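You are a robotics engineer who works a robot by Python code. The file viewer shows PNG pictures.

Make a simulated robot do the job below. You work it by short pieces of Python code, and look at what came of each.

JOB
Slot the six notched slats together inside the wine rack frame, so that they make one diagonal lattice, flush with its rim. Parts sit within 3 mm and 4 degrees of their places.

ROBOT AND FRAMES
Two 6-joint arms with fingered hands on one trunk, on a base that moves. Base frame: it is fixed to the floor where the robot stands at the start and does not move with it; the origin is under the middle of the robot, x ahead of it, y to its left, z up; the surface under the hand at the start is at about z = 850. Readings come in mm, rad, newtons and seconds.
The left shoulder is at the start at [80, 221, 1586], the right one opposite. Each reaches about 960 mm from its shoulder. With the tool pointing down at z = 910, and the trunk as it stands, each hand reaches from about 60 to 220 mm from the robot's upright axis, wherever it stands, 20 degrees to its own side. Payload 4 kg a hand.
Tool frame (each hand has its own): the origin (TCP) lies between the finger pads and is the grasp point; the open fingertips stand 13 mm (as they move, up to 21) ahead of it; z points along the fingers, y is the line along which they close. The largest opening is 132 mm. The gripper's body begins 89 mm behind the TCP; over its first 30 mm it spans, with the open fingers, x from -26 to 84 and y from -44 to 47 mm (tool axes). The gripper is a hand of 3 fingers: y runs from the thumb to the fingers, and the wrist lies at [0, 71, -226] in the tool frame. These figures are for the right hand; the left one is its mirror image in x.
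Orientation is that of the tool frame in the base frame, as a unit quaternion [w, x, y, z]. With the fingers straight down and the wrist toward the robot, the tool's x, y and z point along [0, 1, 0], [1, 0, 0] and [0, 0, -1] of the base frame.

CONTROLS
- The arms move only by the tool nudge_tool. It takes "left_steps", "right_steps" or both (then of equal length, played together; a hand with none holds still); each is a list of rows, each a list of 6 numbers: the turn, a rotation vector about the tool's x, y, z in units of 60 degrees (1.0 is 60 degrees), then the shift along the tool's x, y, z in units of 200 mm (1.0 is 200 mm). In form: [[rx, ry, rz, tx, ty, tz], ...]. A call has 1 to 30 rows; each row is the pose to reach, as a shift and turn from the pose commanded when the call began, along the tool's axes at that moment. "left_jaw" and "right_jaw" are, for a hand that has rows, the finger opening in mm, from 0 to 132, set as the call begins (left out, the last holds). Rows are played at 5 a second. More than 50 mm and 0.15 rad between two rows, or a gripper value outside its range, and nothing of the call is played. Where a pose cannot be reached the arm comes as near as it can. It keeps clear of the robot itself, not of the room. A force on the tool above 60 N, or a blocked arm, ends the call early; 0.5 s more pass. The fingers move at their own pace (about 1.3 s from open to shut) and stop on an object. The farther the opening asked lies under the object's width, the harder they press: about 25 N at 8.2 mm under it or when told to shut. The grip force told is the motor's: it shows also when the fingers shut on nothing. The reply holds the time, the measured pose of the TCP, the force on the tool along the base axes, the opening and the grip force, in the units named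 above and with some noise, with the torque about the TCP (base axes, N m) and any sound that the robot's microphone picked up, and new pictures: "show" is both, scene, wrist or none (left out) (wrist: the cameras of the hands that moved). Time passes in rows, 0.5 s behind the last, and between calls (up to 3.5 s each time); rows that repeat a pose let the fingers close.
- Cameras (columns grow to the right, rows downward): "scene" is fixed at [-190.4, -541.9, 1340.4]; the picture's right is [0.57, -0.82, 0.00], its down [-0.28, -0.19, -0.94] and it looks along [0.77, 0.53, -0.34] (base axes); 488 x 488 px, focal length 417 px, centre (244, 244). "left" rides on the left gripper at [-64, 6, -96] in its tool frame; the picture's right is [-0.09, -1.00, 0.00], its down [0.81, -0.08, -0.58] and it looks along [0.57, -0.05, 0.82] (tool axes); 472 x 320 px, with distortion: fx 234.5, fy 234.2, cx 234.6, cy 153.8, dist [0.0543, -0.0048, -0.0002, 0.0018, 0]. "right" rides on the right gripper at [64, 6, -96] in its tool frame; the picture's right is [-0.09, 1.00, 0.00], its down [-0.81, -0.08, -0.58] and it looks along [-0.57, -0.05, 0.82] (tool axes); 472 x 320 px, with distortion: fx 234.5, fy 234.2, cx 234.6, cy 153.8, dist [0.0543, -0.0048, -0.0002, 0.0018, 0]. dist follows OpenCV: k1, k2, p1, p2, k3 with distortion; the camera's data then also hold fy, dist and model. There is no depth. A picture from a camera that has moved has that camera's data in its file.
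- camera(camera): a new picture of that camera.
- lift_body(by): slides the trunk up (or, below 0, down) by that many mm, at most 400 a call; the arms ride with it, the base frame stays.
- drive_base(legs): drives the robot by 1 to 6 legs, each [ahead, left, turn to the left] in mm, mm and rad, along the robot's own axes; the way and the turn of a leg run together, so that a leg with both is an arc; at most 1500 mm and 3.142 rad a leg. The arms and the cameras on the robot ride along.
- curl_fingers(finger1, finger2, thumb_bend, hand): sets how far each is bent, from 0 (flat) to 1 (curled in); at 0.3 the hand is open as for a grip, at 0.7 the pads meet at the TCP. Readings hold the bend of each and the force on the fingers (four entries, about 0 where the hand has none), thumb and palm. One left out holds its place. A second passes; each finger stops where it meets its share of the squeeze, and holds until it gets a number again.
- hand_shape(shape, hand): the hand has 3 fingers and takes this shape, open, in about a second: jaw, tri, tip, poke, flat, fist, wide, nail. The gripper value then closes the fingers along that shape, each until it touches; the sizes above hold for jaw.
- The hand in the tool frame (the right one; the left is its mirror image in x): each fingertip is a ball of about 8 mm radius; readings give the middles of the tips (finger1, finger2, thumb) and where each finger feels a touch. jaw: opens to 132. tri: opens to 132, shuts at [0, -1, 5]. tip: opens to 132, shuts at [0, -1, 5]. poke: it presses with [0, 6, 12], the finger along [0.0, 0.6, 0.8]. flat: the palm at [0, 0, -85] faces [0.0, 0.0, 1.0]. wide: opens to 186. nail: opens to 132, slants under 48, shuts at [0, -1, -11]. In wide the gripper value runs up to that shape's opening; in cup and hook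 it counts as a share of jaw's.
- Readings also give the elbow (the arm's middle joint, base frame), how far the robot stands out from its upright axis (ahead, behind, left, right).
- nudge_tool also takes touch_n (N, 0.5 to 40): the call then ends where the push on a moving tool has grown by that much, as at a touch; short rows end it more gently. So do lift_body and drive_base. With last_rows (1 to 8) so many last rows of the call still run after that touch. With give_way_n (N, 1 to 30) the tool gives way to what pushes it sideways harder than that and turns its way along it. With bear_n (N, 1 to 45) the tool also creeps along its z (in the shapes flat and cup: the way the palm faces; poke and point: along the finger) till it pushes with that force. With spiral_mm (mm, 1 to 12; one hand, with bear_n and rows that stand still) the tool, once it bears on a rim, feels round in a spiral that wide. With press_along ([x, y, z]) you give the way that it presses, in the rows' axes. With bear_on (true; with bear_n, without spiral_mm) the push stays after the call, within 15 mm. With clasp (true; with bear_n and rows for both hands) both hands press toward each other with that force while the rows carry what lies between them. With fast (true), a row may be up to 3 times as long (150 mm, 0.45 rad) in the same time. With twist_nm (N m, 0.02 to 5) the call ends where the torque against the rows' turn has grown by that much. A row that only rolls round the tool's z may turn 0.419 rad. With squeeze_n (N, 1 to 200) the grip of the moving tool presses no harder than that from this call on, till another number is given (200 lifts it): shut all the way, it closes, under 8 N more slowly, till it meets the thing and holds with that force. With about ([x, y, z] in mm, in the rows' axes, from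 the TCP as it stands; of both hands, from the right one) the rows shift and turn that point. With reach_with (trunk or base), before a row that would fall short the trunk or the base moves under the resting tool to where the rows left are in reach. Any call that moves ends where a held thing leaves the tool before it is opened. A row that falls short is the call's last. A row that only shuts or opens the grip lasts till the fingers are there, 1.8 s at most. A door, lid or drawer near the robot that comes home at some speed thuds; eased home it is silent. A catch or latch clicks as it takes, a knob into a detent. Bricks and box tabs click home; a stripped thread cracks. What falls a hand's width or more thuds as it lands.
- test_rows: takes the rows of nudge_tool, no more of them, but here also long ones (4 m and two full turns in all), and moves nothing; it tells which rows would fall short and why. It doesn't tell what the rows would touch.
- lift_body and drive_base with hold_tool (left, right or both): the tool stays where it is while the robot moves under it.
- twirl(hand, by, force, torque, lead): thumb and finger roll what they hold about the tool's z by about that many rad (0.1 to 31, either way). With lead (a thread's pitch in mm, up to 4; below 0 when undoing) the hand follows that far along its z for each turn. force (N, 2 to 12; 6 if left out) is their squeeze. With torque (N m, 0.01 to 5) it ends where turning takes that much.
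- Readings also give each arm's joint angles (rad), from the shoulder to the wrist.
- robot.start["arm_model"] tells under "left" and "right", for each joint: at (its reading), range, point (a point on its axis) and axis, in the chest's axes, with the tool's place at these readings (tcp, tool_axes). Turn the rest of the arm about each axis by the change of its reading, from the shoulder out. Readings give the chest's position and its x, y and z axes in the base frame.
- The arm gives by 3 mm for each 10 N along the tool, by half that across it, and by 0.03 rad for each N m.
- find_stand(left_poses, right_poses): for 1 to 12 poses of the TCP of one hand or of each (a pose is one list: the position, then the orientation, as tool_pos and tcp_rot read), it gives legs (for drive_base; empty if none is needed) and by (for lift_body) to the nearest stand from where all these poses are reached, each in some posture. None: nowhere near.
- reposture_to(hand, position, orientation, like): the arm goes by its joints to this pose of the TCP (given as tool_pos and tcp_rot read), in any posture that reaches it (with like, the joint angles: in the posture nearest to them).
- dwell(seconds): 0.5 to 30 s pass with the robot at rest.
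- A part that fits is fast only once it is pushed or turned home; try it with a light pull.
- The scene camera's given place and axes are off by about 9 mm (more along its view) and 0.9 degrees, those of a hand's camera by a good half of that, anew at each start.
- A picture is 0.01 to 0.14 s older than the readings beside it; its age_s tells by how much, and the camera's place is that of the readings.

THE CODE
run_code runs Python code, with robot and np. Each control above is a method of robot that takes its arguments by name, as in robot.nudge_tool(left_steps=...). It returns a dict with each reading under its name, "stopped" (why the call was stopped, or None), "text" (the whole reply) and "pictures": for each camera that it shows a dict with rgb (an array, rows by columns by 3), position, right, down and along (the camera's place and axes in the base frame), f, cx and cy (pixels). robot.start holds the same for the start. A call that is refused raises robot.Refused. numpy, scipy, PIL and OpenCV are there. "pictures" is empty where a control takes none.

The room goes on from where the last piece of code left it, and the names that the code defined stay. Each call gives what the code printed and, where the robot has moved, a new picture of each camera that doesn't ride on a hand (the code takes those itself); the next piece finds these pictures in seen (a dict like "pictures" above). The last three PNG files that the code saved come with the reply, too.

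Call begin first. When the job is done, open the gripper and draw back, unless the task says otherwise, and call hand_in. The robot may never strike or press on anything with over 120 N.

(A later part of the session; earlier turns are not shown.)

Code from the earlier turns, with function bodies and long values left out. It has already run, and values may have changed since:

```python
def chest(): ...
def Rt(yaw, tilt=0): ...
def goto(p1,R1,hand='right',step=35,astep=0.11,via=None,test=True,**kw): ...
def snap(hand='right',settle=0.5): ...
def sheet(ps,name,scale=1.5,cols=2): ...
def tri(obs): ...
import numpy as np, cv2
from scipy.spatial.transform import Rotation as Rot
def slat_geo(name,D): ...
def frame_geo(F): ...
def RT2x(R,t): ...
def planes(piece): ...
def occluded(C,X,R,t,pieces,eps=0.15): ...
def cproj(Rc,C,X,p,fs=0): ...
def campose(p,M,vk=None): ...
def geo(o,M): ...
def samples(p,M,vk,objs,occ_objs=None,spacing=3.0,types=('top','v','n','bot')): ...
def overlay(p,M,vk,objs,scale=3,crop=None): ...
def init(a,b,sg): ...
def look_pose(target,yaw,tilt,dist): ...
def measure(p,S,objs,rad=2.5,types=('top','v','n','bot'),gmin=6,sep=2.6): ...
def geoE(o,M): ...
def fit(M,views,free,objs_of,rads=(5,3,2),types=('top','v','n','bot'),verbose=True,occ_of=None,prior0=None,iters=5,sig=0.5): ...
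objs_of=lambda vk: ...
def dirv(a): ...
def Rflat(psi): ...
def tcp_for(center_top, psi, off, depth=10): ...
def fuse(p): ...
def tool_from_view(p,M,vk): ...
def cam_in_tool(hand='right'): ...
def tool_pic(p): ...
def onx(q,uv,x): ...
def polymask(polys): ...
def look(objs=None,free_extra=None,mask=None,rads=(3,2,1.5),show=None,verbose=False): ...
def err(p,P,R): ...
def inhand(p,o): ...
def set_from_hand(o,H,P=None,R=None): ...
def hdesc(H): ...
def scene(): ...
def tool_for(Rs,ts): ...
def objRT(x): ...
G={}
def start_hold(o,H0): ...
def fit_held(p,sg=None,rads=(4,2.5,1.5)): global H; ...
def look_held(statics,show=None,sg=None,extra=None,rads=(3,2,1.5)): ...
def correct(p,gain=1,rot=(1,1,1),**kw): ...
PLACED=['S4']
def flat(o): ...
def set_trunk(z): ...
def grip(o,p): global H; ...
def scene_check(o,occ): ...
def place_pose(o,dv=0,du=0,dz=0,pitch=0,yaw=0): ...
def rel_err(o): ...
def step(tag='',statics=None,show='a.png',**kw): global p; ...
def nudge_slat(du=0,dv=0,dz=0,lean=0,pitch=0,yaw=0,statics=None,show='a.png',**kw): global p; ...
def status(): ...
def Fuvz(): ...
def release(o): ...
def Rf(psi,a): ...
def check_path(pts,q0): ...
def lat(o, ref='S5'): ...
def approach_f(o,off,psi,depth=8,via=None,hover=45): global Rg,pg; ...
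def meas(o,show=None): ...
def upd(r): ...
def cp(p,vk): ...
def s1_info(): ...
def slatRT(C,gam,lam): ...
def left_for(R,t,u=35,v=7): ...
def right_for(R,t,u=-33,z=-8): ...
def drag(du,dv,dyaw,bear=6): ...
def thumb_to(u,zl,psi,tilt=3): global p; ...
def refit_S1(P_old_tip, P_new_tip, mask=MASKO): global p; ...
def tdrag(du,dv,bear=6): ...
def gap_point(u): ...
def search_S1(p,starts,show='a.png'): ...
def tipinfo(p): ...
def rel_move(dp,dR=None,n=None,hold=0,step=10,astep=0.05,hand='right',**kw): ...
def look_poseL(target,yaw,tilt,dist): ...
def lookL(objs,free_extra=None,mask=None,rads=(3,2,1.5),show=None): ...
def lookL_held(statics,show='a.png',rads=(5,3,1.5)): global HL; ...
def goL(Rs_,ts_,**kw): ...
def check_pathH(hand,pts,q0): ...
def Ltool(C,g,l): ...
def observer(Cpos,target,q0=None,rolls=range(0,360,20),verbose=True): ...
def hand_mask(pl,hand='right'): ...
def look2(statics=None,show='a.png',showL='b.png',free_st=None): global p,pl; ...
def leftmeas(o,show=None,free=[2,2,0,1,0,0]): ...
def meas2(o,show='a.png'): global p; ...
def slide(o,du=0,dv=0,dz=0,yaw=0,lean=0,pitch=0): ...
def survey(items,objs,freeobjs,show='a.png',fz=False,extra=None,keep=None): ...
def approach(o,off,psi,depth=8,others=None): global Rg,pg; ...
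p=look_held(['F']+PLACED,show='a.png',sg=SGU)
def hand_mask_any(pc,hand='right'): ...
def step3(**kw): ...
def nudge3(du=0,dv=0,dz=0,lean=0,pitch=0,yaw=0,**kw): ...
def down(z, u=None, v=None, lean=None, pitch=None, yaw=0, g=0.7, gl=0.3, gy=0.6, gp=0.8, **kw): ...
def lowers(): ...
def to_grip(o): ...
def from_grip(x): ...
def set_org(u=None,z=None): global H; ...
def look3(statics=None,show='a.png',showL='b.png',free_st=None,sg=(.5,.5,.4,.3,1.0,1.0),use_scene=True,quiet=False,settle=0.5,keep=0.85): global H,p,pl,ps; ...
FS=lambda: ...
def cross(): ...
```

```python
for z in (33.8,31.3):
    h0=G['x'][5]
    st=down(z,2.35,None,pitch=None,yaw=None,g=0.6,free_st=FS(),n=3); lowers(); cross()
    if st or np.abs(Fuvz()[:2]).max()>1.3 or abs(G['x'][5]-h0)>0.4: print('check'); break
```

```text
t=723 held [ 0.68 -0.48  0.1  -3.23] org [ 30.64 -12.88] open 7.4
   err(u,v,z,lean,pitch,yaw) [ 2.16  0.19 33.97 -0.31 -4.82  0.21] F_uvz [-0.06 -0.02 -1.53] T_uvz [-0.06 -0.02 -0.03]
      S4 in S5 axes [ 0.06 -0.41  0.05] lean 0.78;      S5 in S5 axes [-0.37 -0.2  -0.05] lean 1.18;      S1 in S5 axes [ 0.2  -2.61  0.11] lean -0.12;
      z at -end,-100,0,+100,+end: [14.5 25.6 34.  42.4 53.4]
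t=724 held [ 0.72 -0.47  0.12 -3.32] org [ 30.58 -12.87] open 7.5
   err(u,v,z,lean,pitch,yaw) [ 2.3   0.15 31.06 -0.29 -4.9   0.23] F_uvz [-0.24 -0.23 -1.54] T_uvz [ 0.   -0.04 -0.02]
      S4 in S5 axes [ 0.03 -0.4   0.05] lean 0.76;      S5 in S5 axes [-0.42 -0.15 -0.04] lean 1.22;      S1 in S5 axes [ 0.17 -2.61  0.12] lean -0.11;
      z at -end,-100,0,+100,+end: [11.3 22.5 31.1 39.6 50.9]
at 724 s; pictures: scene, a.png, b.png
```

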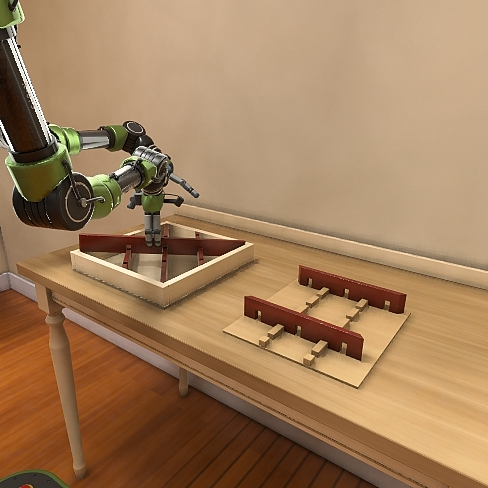

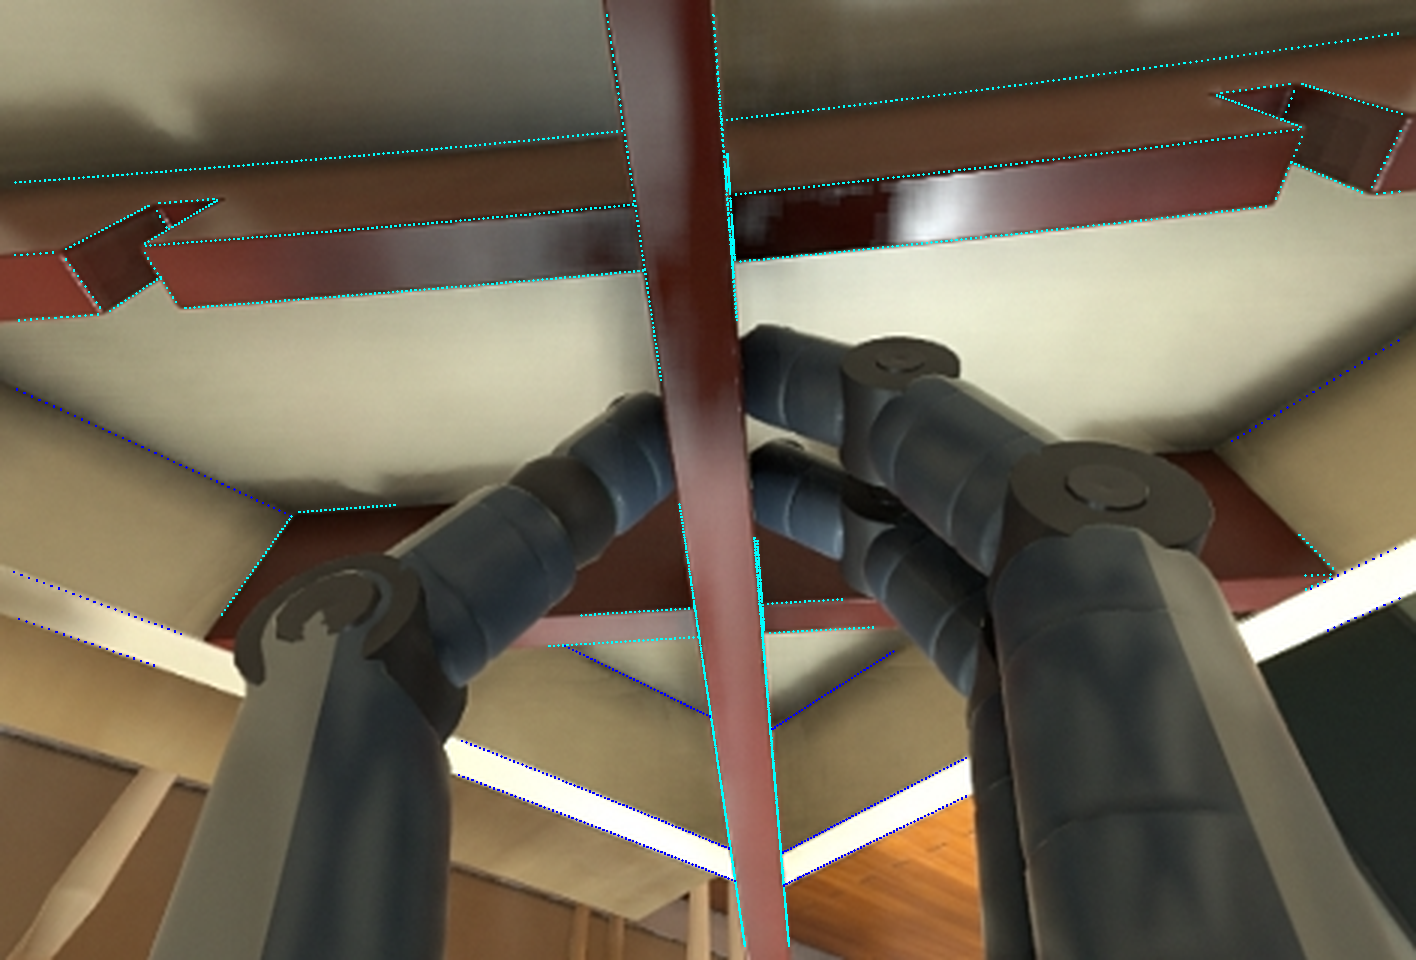

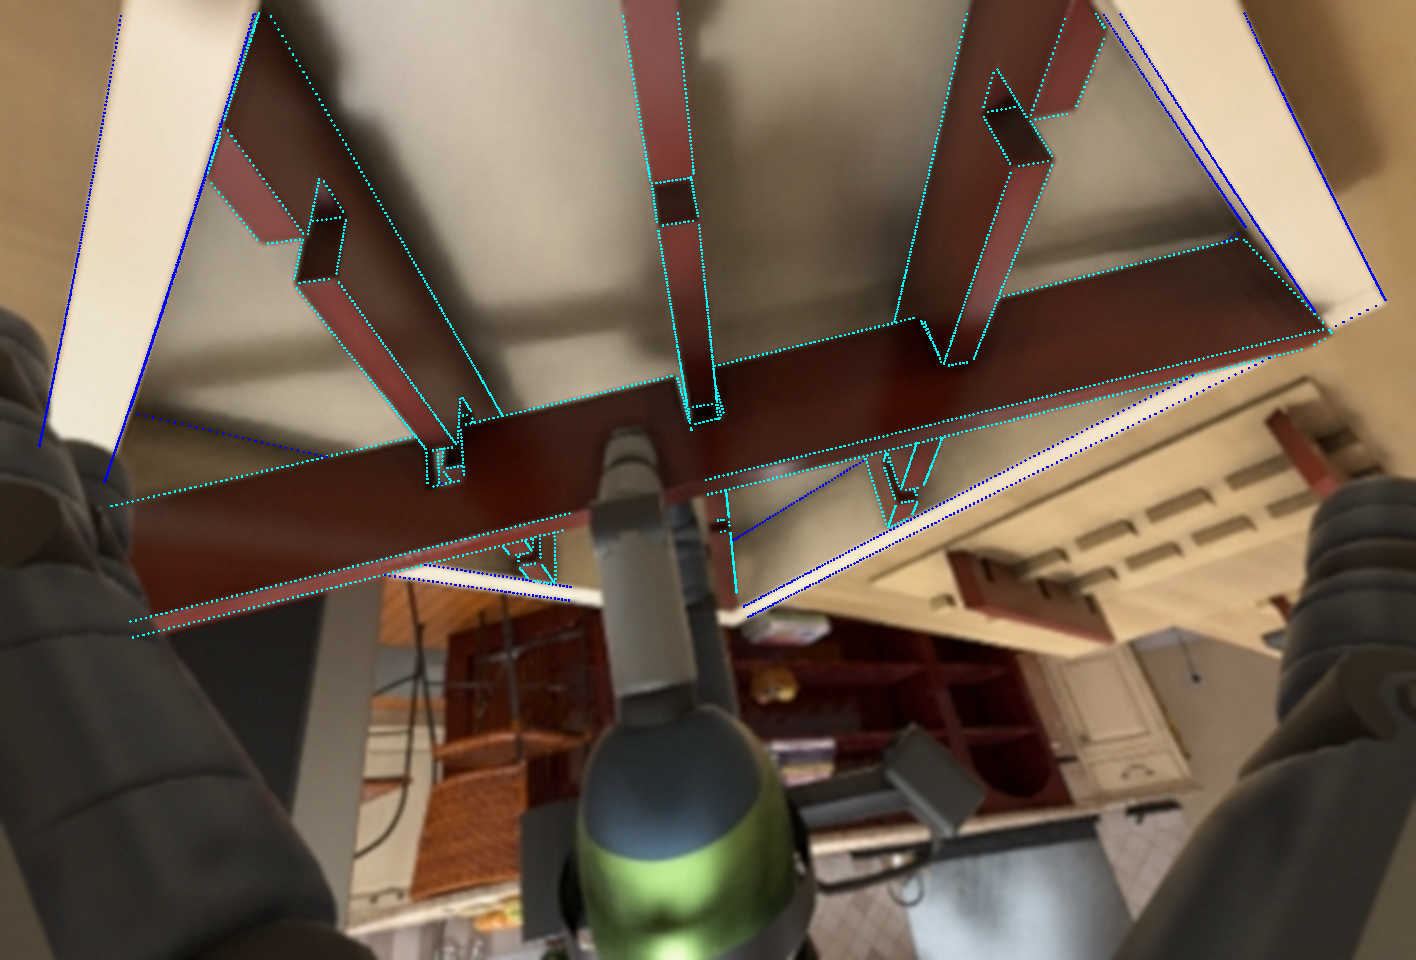

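```python
FS=lambda: {o:[.3,.3,0,.1,0.3 if o!='S1' else 1.5,0] for o in PLACED}
st=down(31.0,1.5,0.0,pitch=None,yaw=0.03,g=1.0,gy=0.6,free_st=FS(),n=3); lowers(); cross()
```

```text
t=726 held [ 0.69 -0.49  0.12 -3.31] org [ 30.64 -12.89] open 7.5
   err(u,v,z,lean,pitch,yaw) [ 1.77  0.2  30.81 -0.31 -4.89  0.25] F_uvz [ 0.02 -0.13 -1.62] T_uvz [ 0.01 -0.05  0.03]
      S4 in S5 axes [ 0.05 -0.43  0.05] lean 0.72;      S5 in S5 axes [-0.41 -0.14 -0.03] lean 1.22;      S1 in S5 axes [ 0.16 -2.65  0.13] lean -0.06;
      z at -end,-100,0,+100,+end: [11.1 22.3 30.8 39.3 50.5]
at 726 s; pictures: scene, a.png, b.png
```

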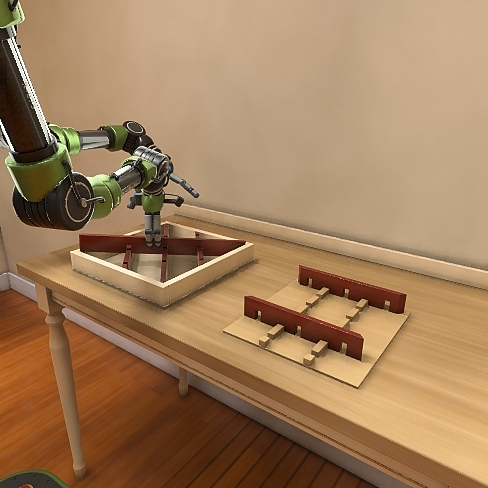

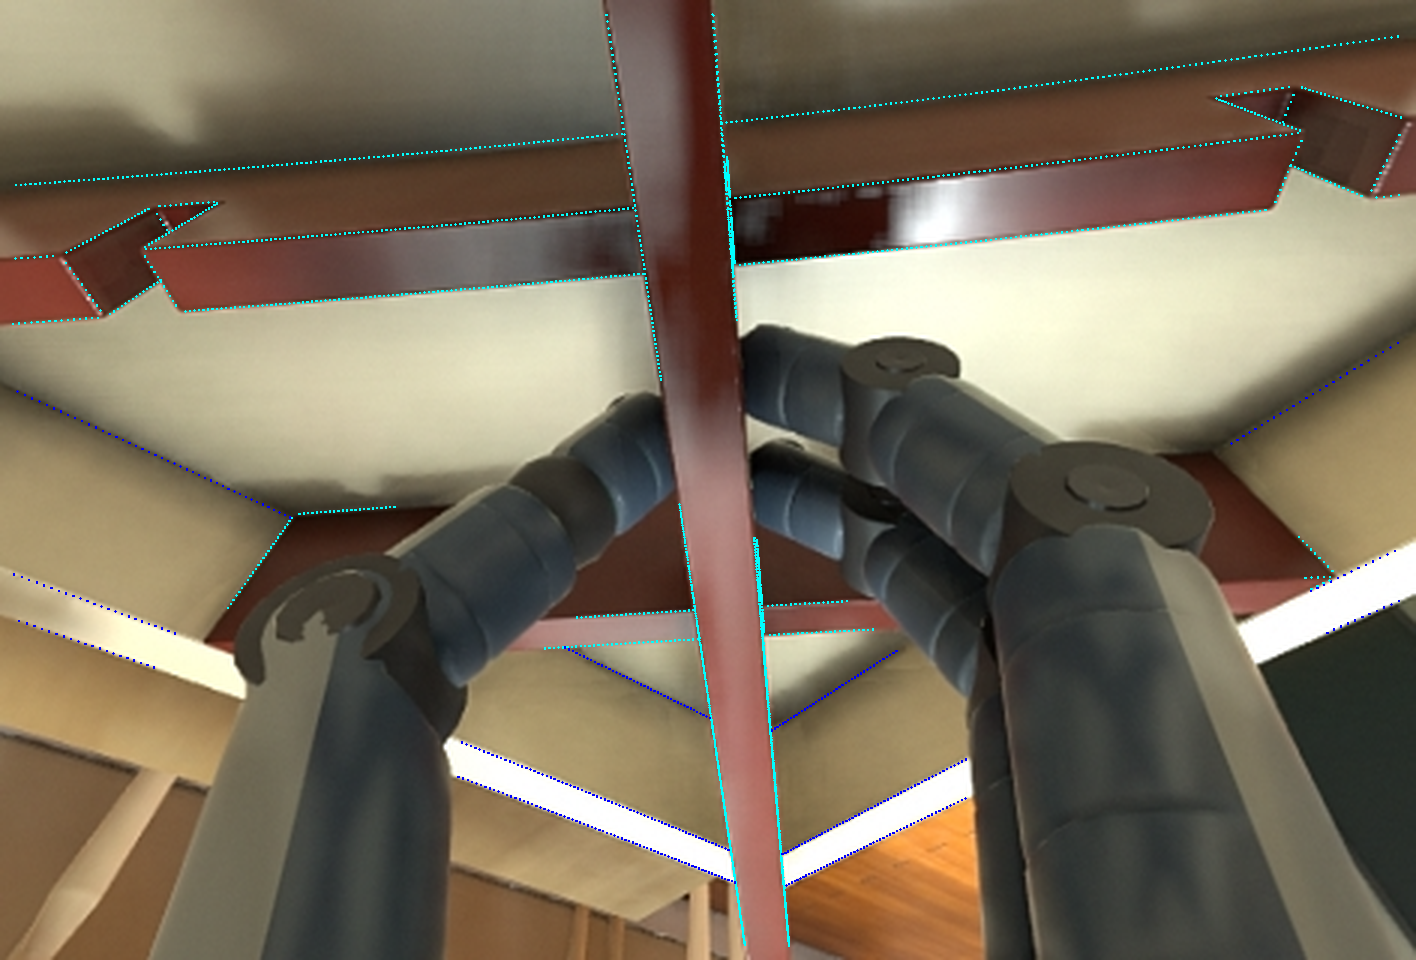

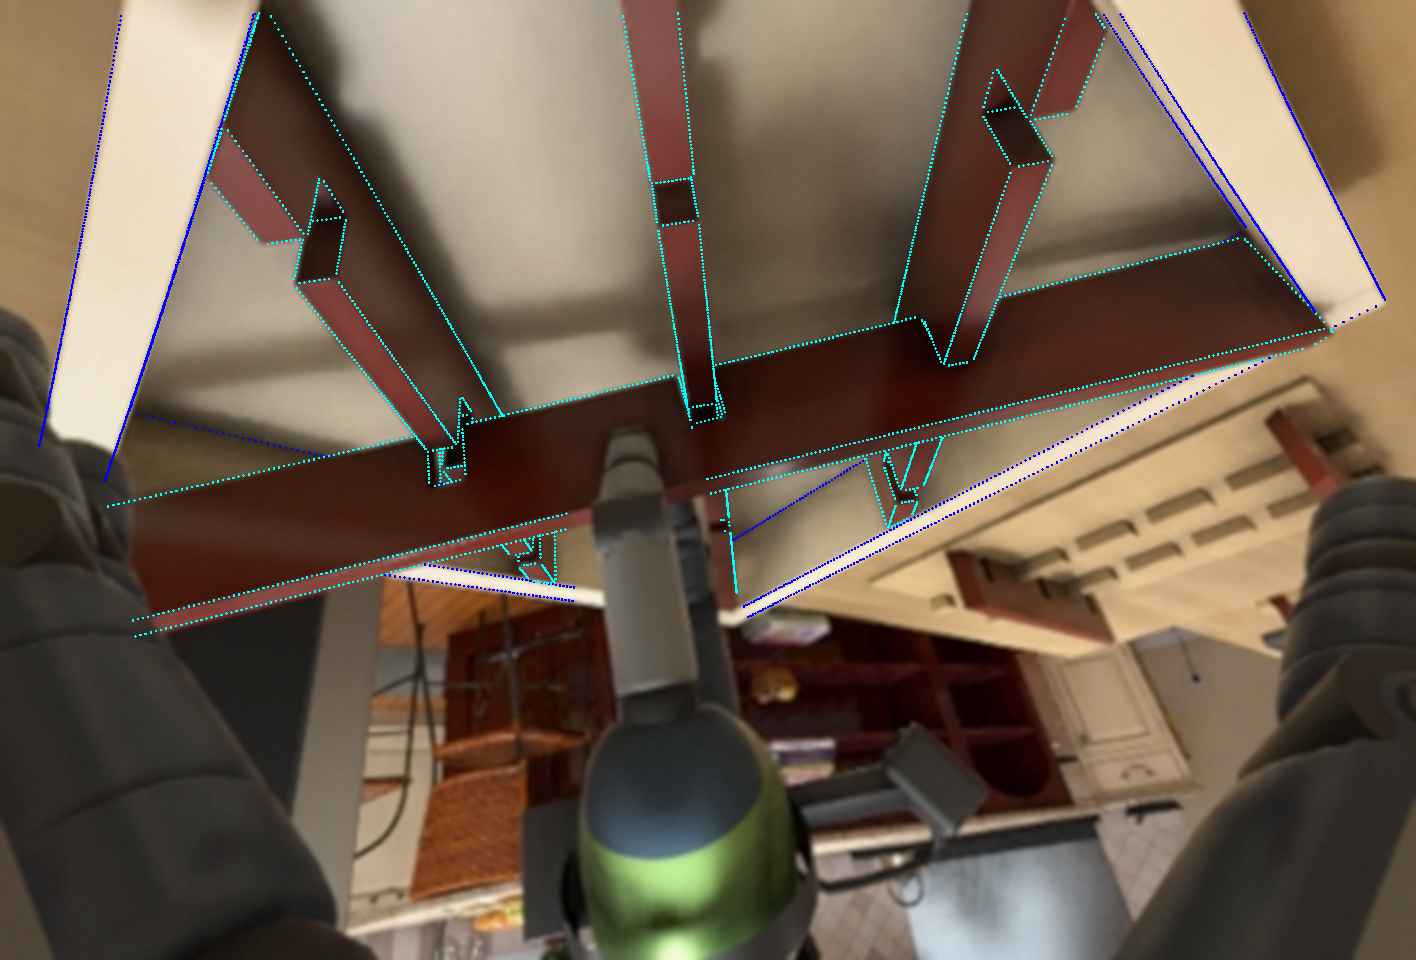

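```python
st=down(30.8,1.3,0.0,pitch=None,yaw=0.0,g=1.0,gy=0.8,free_st=FS(),n=3); lowers(); cross()
st=down(30.2,0.3,0.0,pitch=-4.4,yaw=None,g=1.0,gp=1,free_st=FS(),n=3); lowers(); cross()
```

```text
t=727 held [ 0.69 -0.5   0.14 -3.29] org [ 30.56 -12.9 ] open 7.5
   err(u,v,z,lean,pitch,yaw) [ 1.86  0.17 30.84 -0.32 -4.87  0.26] F_uvz [-0.15  0.02 -1.47] T_uvz [ 0.01 -0.05  0.02]
      S4 in S5 axes [ 0.05 -0.44  0.05] lean 0.7;      S5 in S5 axes [-0.43 -0.14 -0.03] lean 1.22;      S1 in S5 axes [ 0.15 -2.65  0.13] lean -0.06;
      z at -end,-100,0,+100,+end: [11.2 22.4 30.8 39.3 50.5]
t=728 held [ 0.77 -0.3  -0.06 -3.84] org [ 30.62 -12.77] open 7.5
   err(u,v,z,lean,pitch,yaw) [ 1.11  0.1  29.98 -0.47 -5.   -0.15] F_uvz [ 3.31  0.24 -1.34] T_uvz [ 0.02 -0.06 -0.04]
      S4 in S5 axes [ 0.09 -0.43  0.04] lean 0.67;      S5 in S5 axes [-0.26 -0.16 -0.07] lean 1.21;      S1 in S5 axes [ 0.16 -2.64  0.11] lean 0.08;
      z at -end,-100,0,+100,+end: [ 9.8 21.3 30.  38.7 50.2]
at 728 s; pictures: scene, a.png, b.png
```

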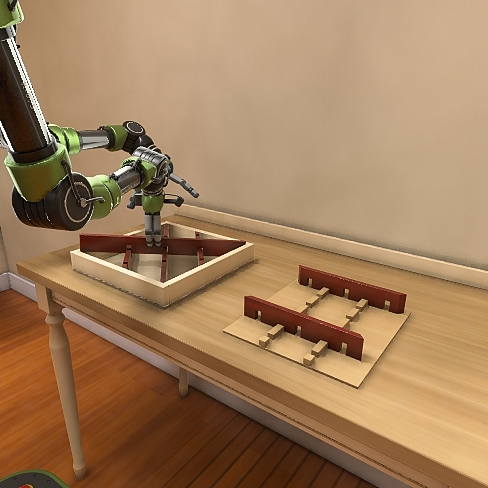

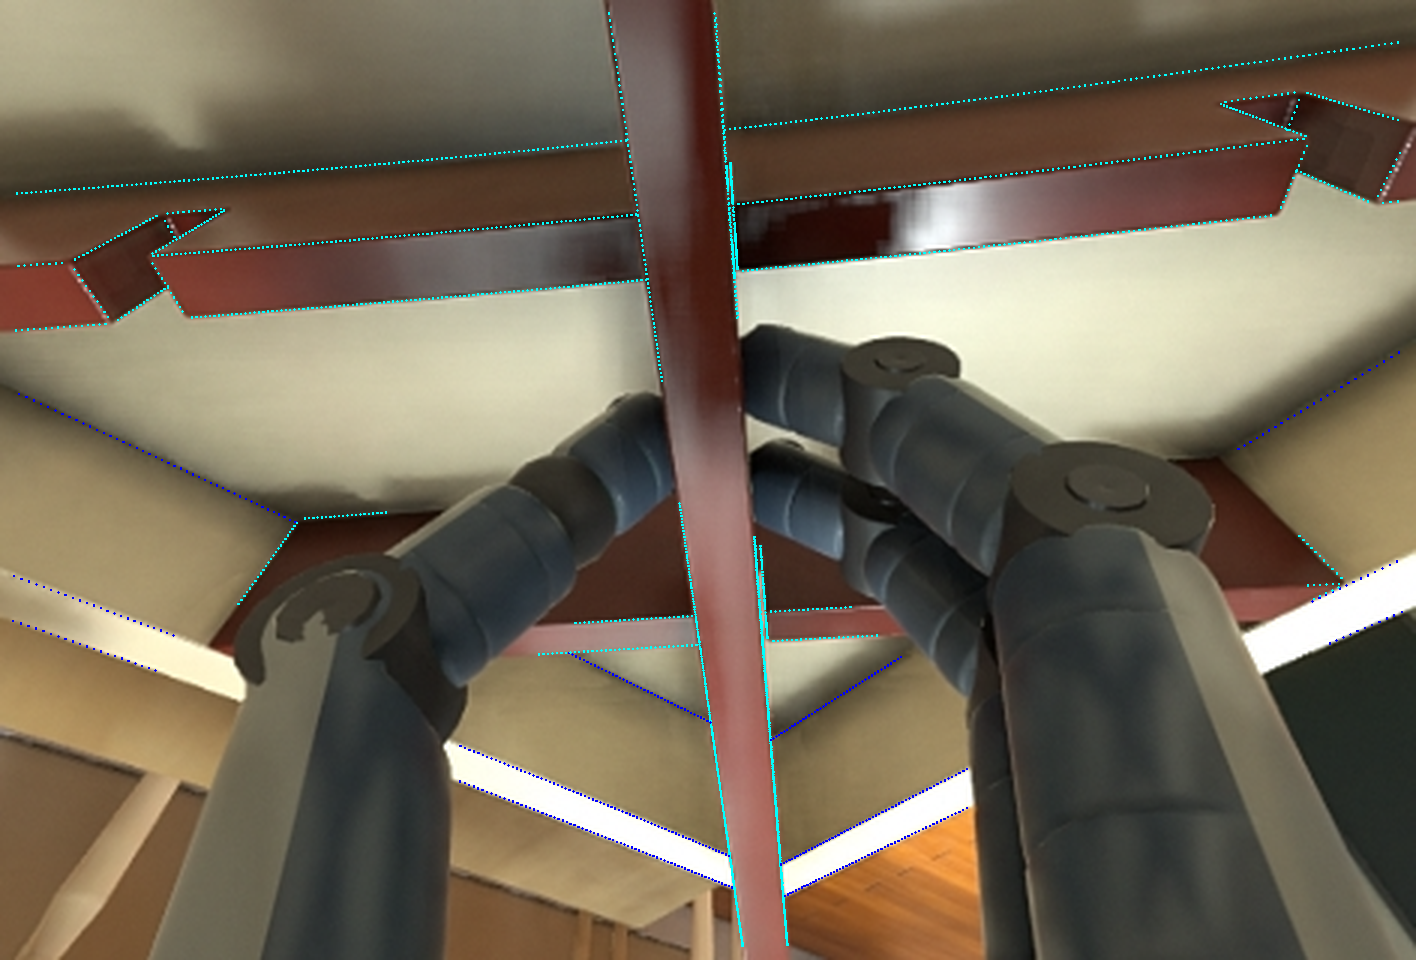

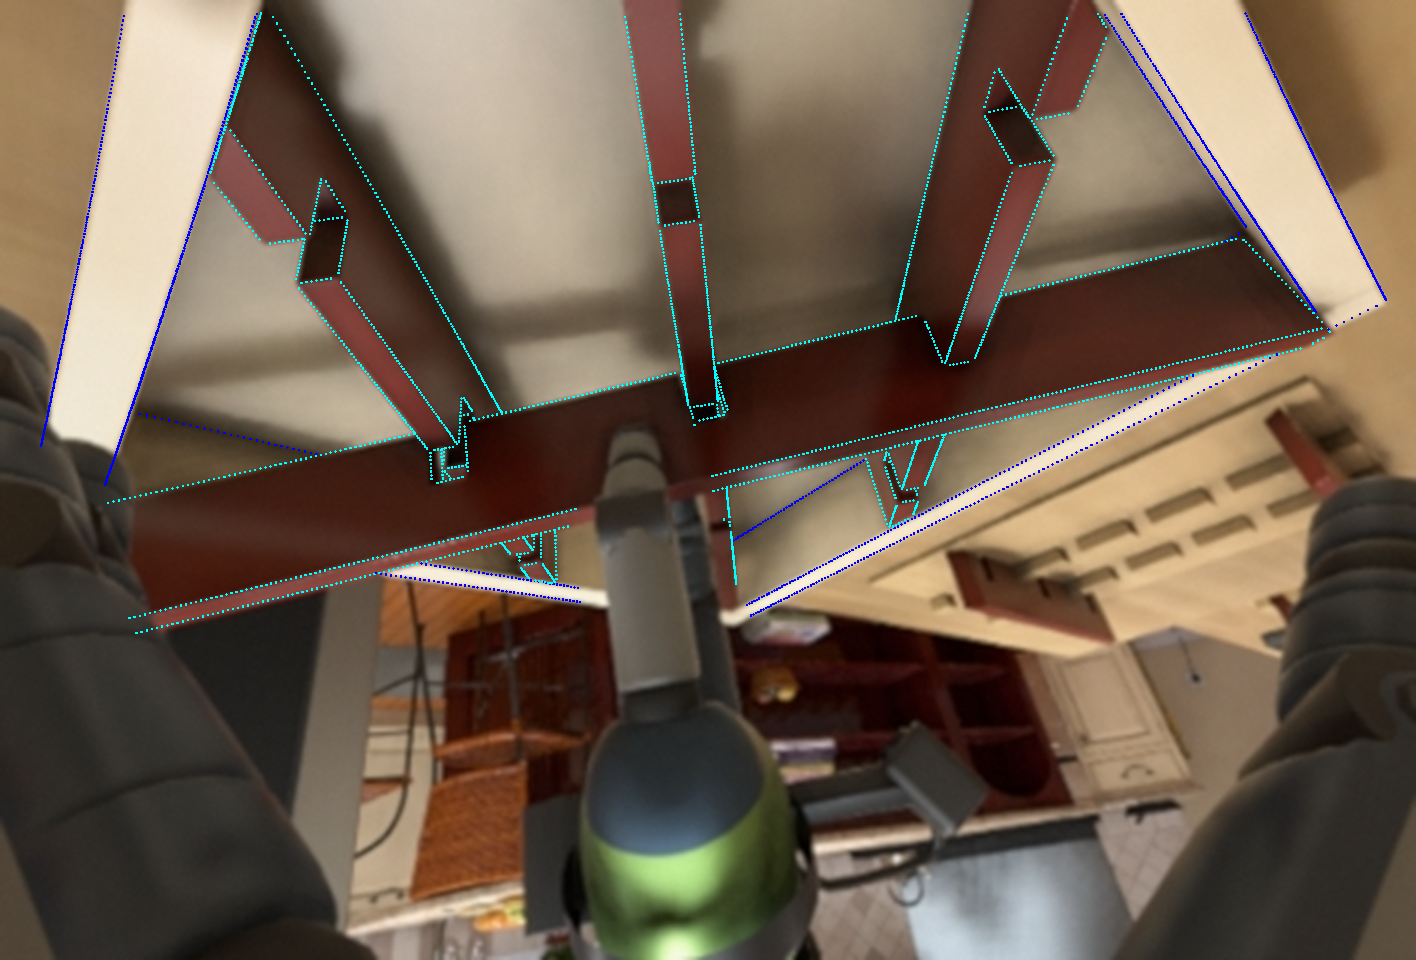

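```python
def pivot(dth,uo=-231,zo=50,du=0,dv=0,dz=0,yaw=0,lean=0,**kw):
    # turn the held slat by dth about a point of the frame, given in the slat's place axes (zo above the floor)
    o=G['o']; Rs,ts=place_pose(o); c=ts+Rs@np.array([uo,0,zo-50.])
    dR=Rot.from_rotvec(Rs@np.radians([0,dth,0])).as_matrix(); d=Rs.T@(dR@(p['P']-c)+c-p['P'])
    return nudge3(du=d[0]+du,dv=d[1]+dv,dz=d[2]+dz,pitch=dth,yaw=yaw,lean=lean,**kw)
st=nudge3(du=0.7,n=2,free_st=FS()); cross()
F=Fuvz()
st=pivot(0.5,du=0.25*(F[0]-0.5),dv=0.25*F[1],n=3,free_st=FS()); lowers(); cross()
```

```text
t=730 held [ 0.73 -0.28 -0.06 -3.87] org [ 30.48 -12.75] open 7.5
   err(u,v,z,lean,pitch,yaw) [ 1.29  0.21 29.83 -0.49 -4.98 -0.17] F_uvz [ 2.   -0.02 -1.12] T_uvz [ 0.04 -0.07 -0.01]
      z at -end,-100,0,+100,+end: [ 9.7 21.2 29.8 38.5 49.9]
t=731 held [ 0.69 -0.34  0.01 -3.91] org [ 30.56 -12.58] open 7.5
   err(u,v,z,lean,pitch,yaw) [ 1.26  0.13 28.15 -0.39 -4.59 -0.13] F_uvz [ 0.33  0.45 -1.39] T_uvz [ 0.02 -0.07 -0.02]
      S4 in S5 axes [ 0.07 -0.35  0.03] lean 0.58;      S5 in S5 axes [-0.26 -0.14 -0.09] lean 1.3;      S1 in S5 axes [ 0.02 -2.56  0.08] lean 1.43;
      z at -end,-100,0,+100,+end: [ 9.6 20.2 28.2 36.2 46.7]
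at 731 s; pictures: scene, a.png, b.png
```

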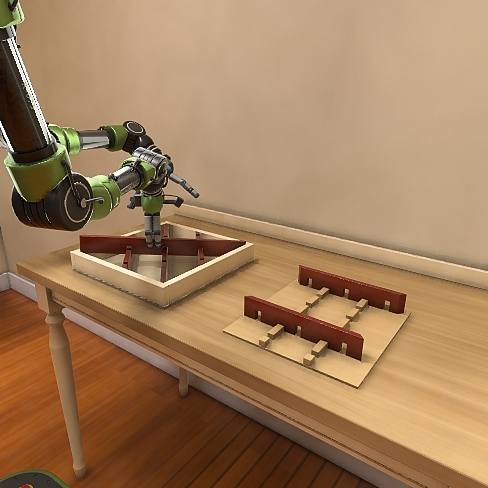

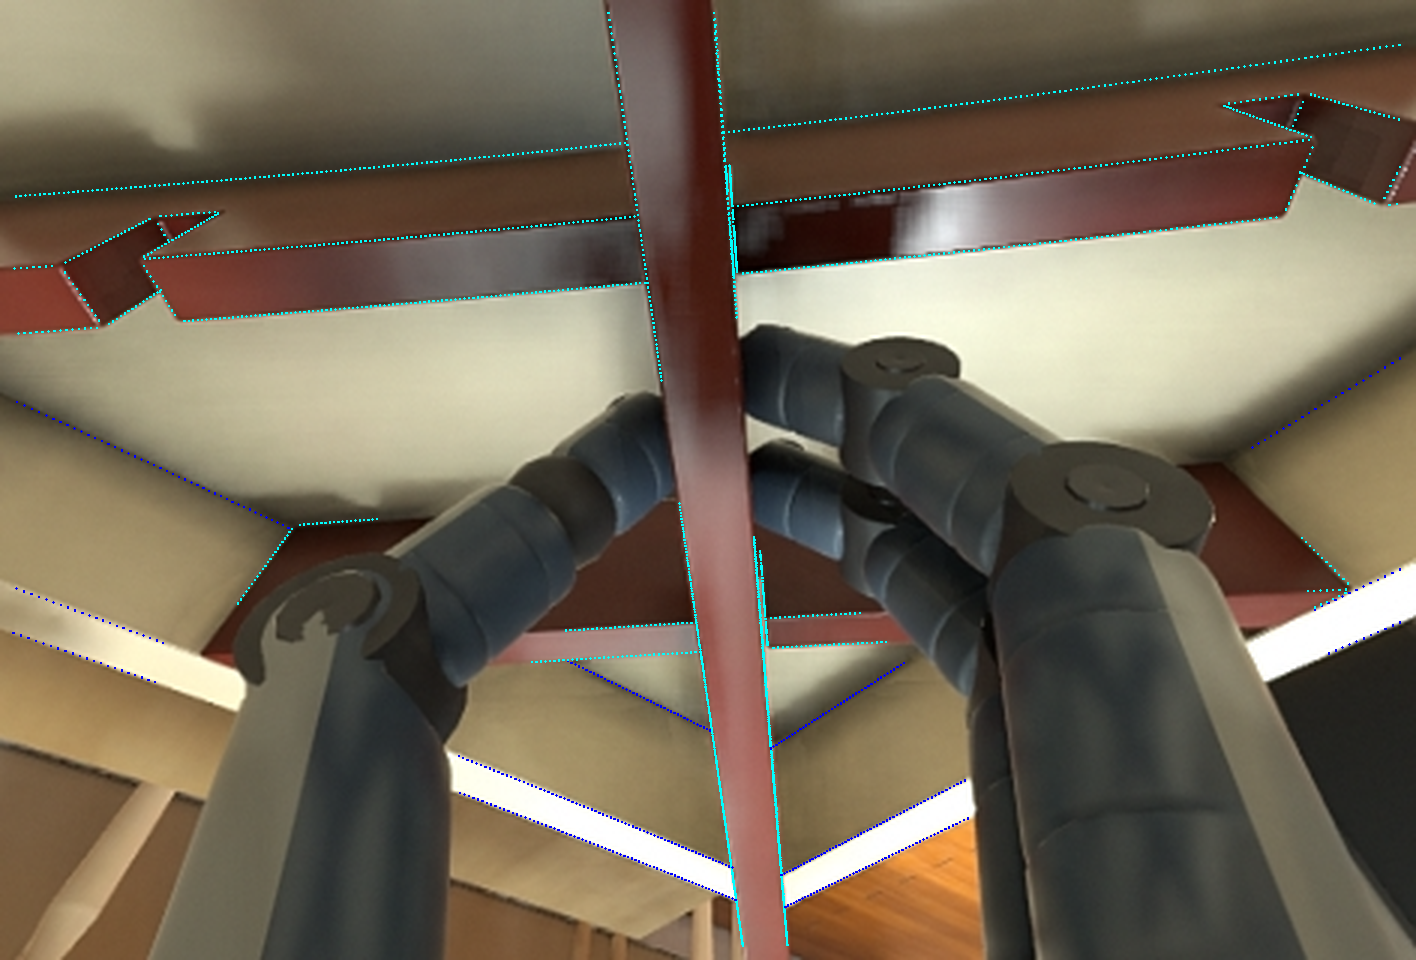

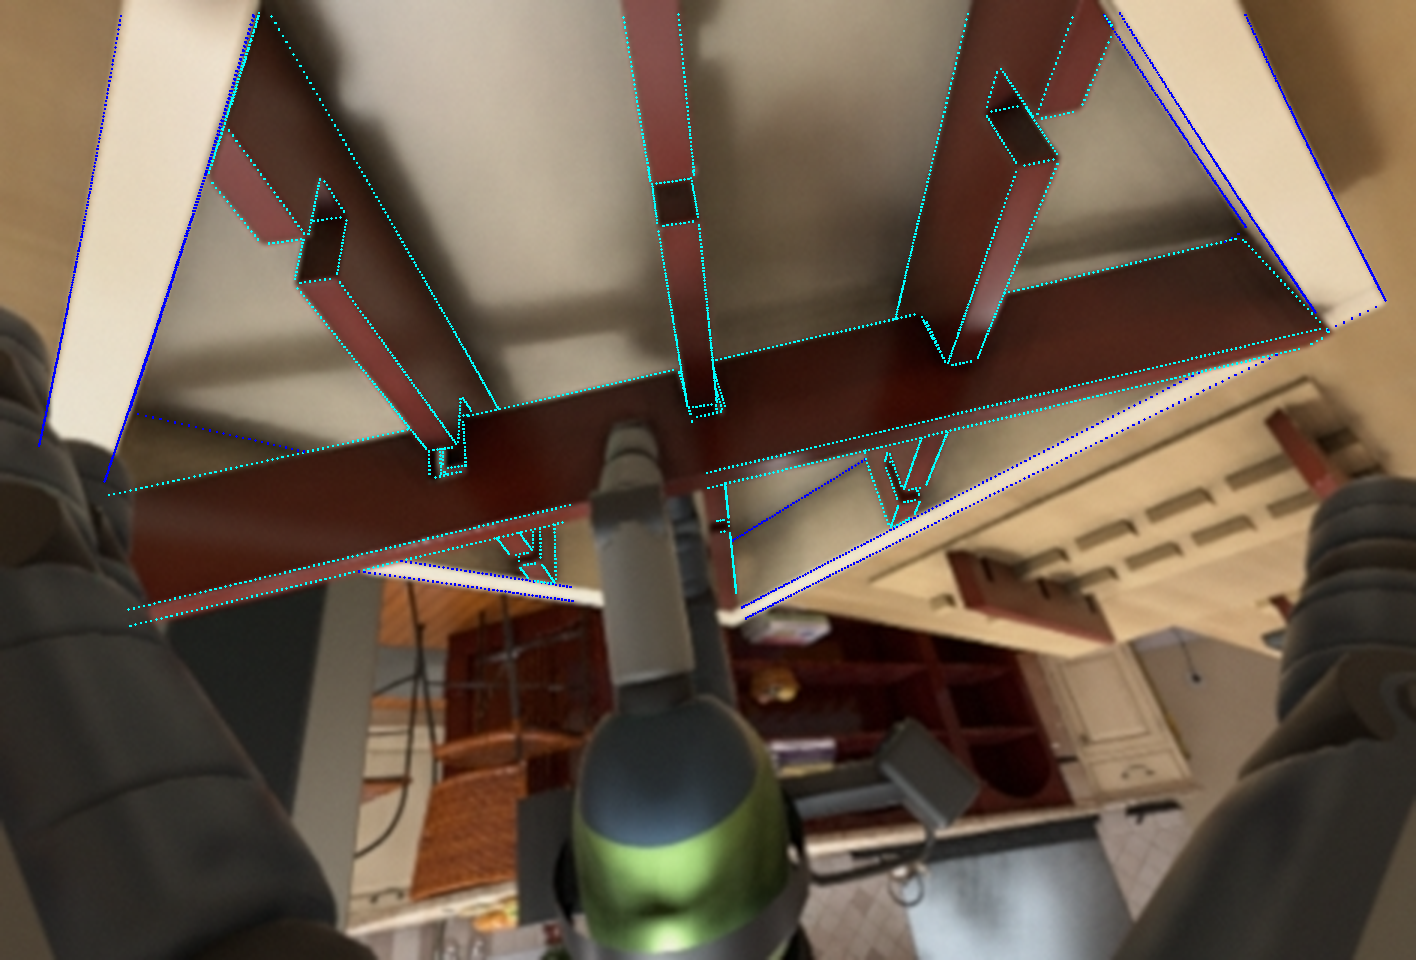

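```python
for i in range(5):
    F=Fuvz(); h0=G['x'][5]
    st=pivot(0.55,du=0.25*(F[0]-0.5),dv=0.25*F[1],n=3,free_st=FS()); lowers(); cross()
    if st or np.abs(Fuvz()[:2]).max()>2 or Fuvz()[2]>0 or abs(G['x'][5]-h0)>0.5: print('check'); break
```

```text
STOP: stopped in row 2 (right hand): the force on the tool changed by as much as was asked; the commanded pose now lies on the row's line, as far along as the tool got
t=733 held [ 0.68 -0.38  0.11 -4.16] org [ 30.53 -12.74] open 7.5
   err(u,v,z,lean,pitch,yaw) [ 1.33  0.2  27.52 -0.24 -4.69 -0.08] F_uvz [ 1.59  0.16 -1.17] T_uvz [ 0.01 -0.11  0.02]
      S4 in S5 axes [ 0.09 -0.43  0.02] lean 0.51;      S5 in S5 axes [-0.28 -0.16 -0.08] lean 1.31;      S1 in S5 axes [ 0.09 -2.66  0.1 ] lean 1.75;
      z at -end,-100,0,+100,+end: [ 8.6 19.3 27.5 35.7 46.5]
check
at 733 s; pictures: scene, a.png, b.png
```

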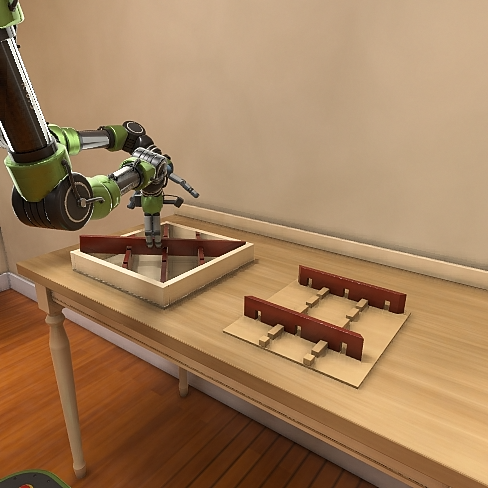

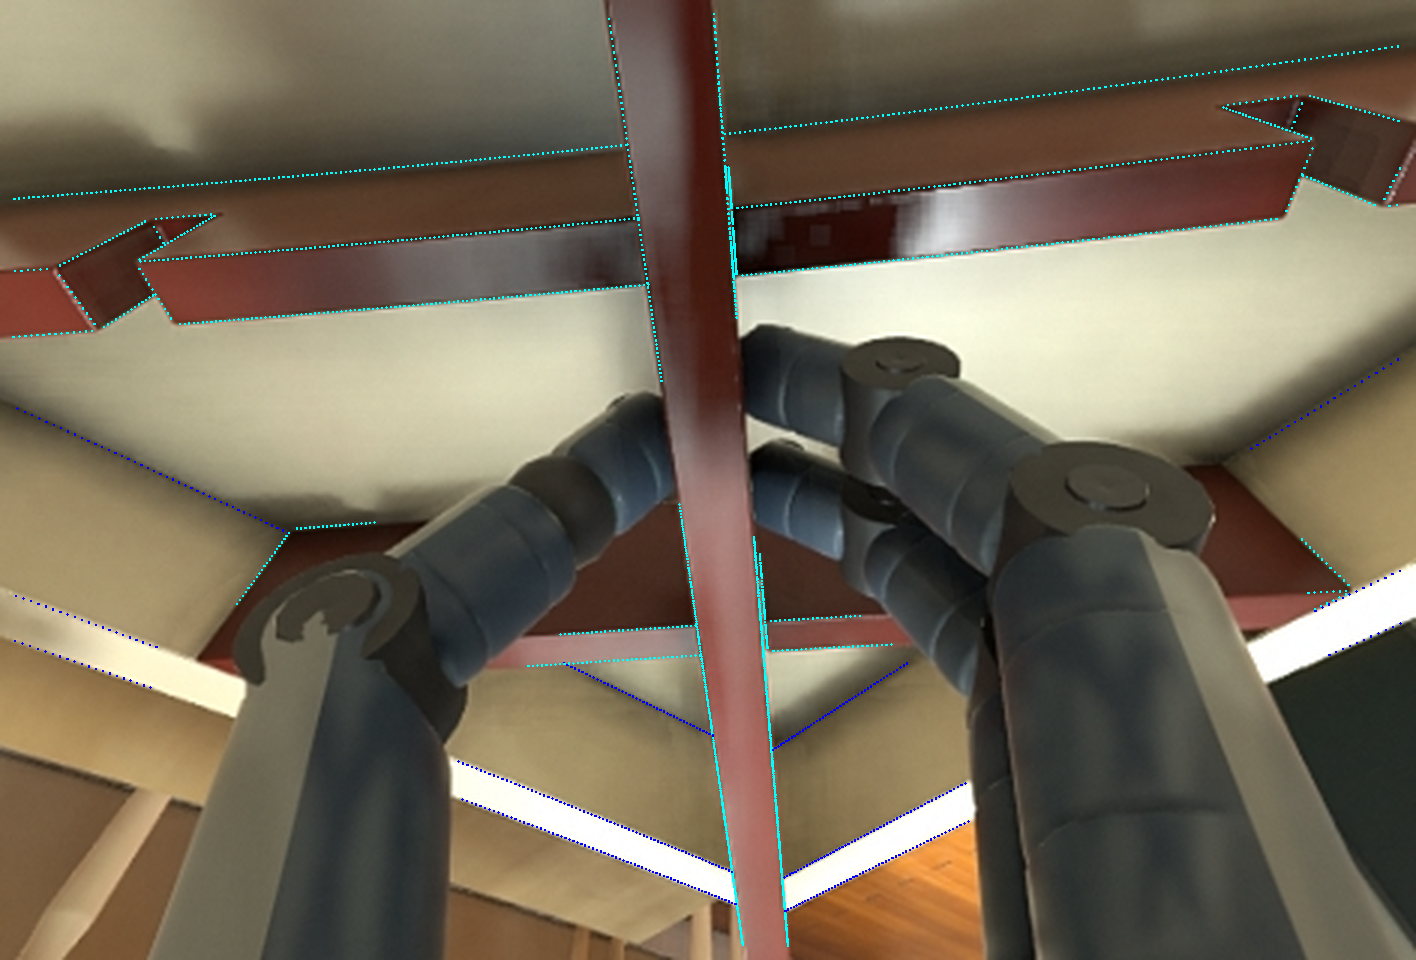

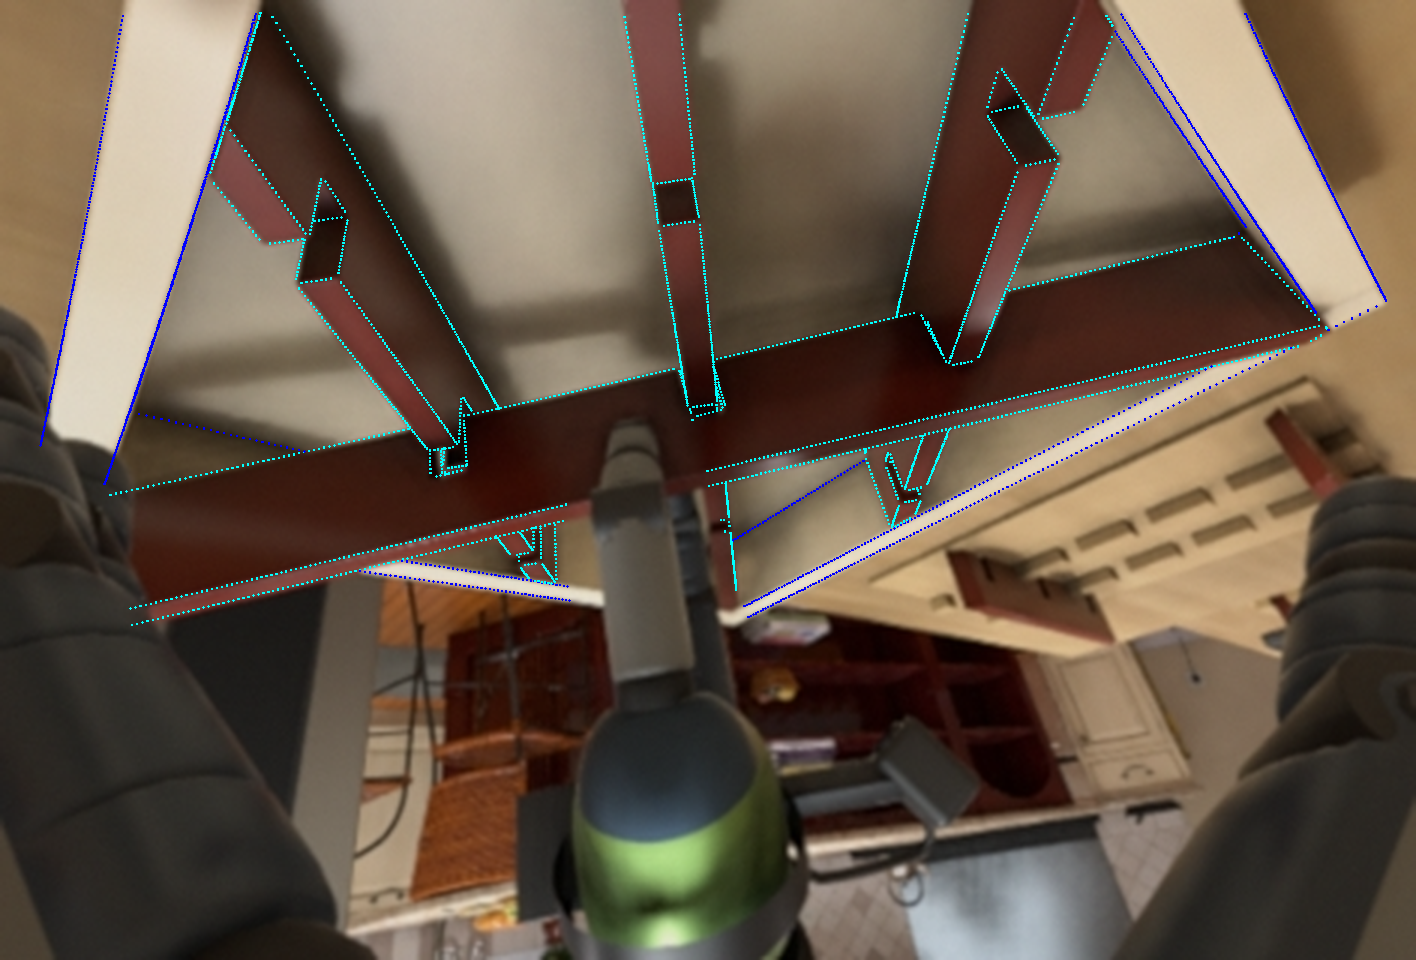

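```python
for i in range(3):
    F=Fuvz(); h0=G['x'][5]
    st=pivot(0.55,du=0.35*(F[0]-0.3),dv=0.25*F[1],n=3,touch_n=5,free_st=FS()); lowers(); cross()
    if st or np.abs(Fuvz()[:2]).max()>2 or Fuvz()[2]>0 or abs(G['x'][5]-h0)>0.5: print('check'); break
```

```text
t=734 held [ 0.78 -0.47  0.07 -4.07] org [ 30.64 -12.77] open 7.5
   err(u,v,z,lean,pitch,yaw) [ 1.4   0.27 25.18 -0.47 -4.11  0.06] F_uvz [-0.13  0.4  -1.82] T_uvz [ 0.01 -0.08  0.02]
      S4 in S5 axes [-0.02 -0.58  0.01] lean 0.54;      S5 in S5 axes [-0.4  -0.17 -0.08] lean 1.2;      S1 in S5 axes [ 0.14 -2.67  0.1 ] lean 1.66;
      z at -end,-100,0,+100,+end: [ 8.6 18.  25.2 32.4 41.8]
t=735 held [ 0.8  -0.39 -0.04 -4.31] org [ 30.69 -12.73] open 7.5
   err(u,v,z,lean,pitch,yaw) [ 1.26  0.4  23.25 -0.2  -3.94 -0.03] F_uvz [-0.61  0.68 -1.01] T_uvz [ 0.03 -0.04  0.  ]
      S4 in S5 axes [-0.06 -0.65 -0.  ] lean 0.55;      S5 in S5 axes [-0.44 -0.35 -0.08] lean 1.0;      S1 in S5 axes [ 0.13 -2.66  0.1 ] lean 2.36;
      z at -end,-100,0,+100,+end: [ 7.3 16.4 23.2 30.1 39.2]
t=737 held [ 0.84 -0.28 -0.36 -4.39] org [ 30.81 -12.77] open 7.5
   err(u,v,z,lean,pitch,yaw) [ 0.45  0.24 20.1   0.01 -3.22 -0.1 ] F_uvz [ 2.11  1.76 -1.08] T_uvz [ 0.04 -0.05  0.01]
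      S4 in S5 axes [-0.06 -0.72 -0.03] lean 0.45;      S5 in S5 axes [-0.51 -0.39 -0.06] lean 0.97;      S1 in S5 axes [ 0.03 -2.3   0.06] lean 3.27;
      z at -end,-100,0,+100,+end: [ 7.1 14.5 20.1 25.7 33.1]
check
at 737 s; pictures: scene, a.png, b.png
```

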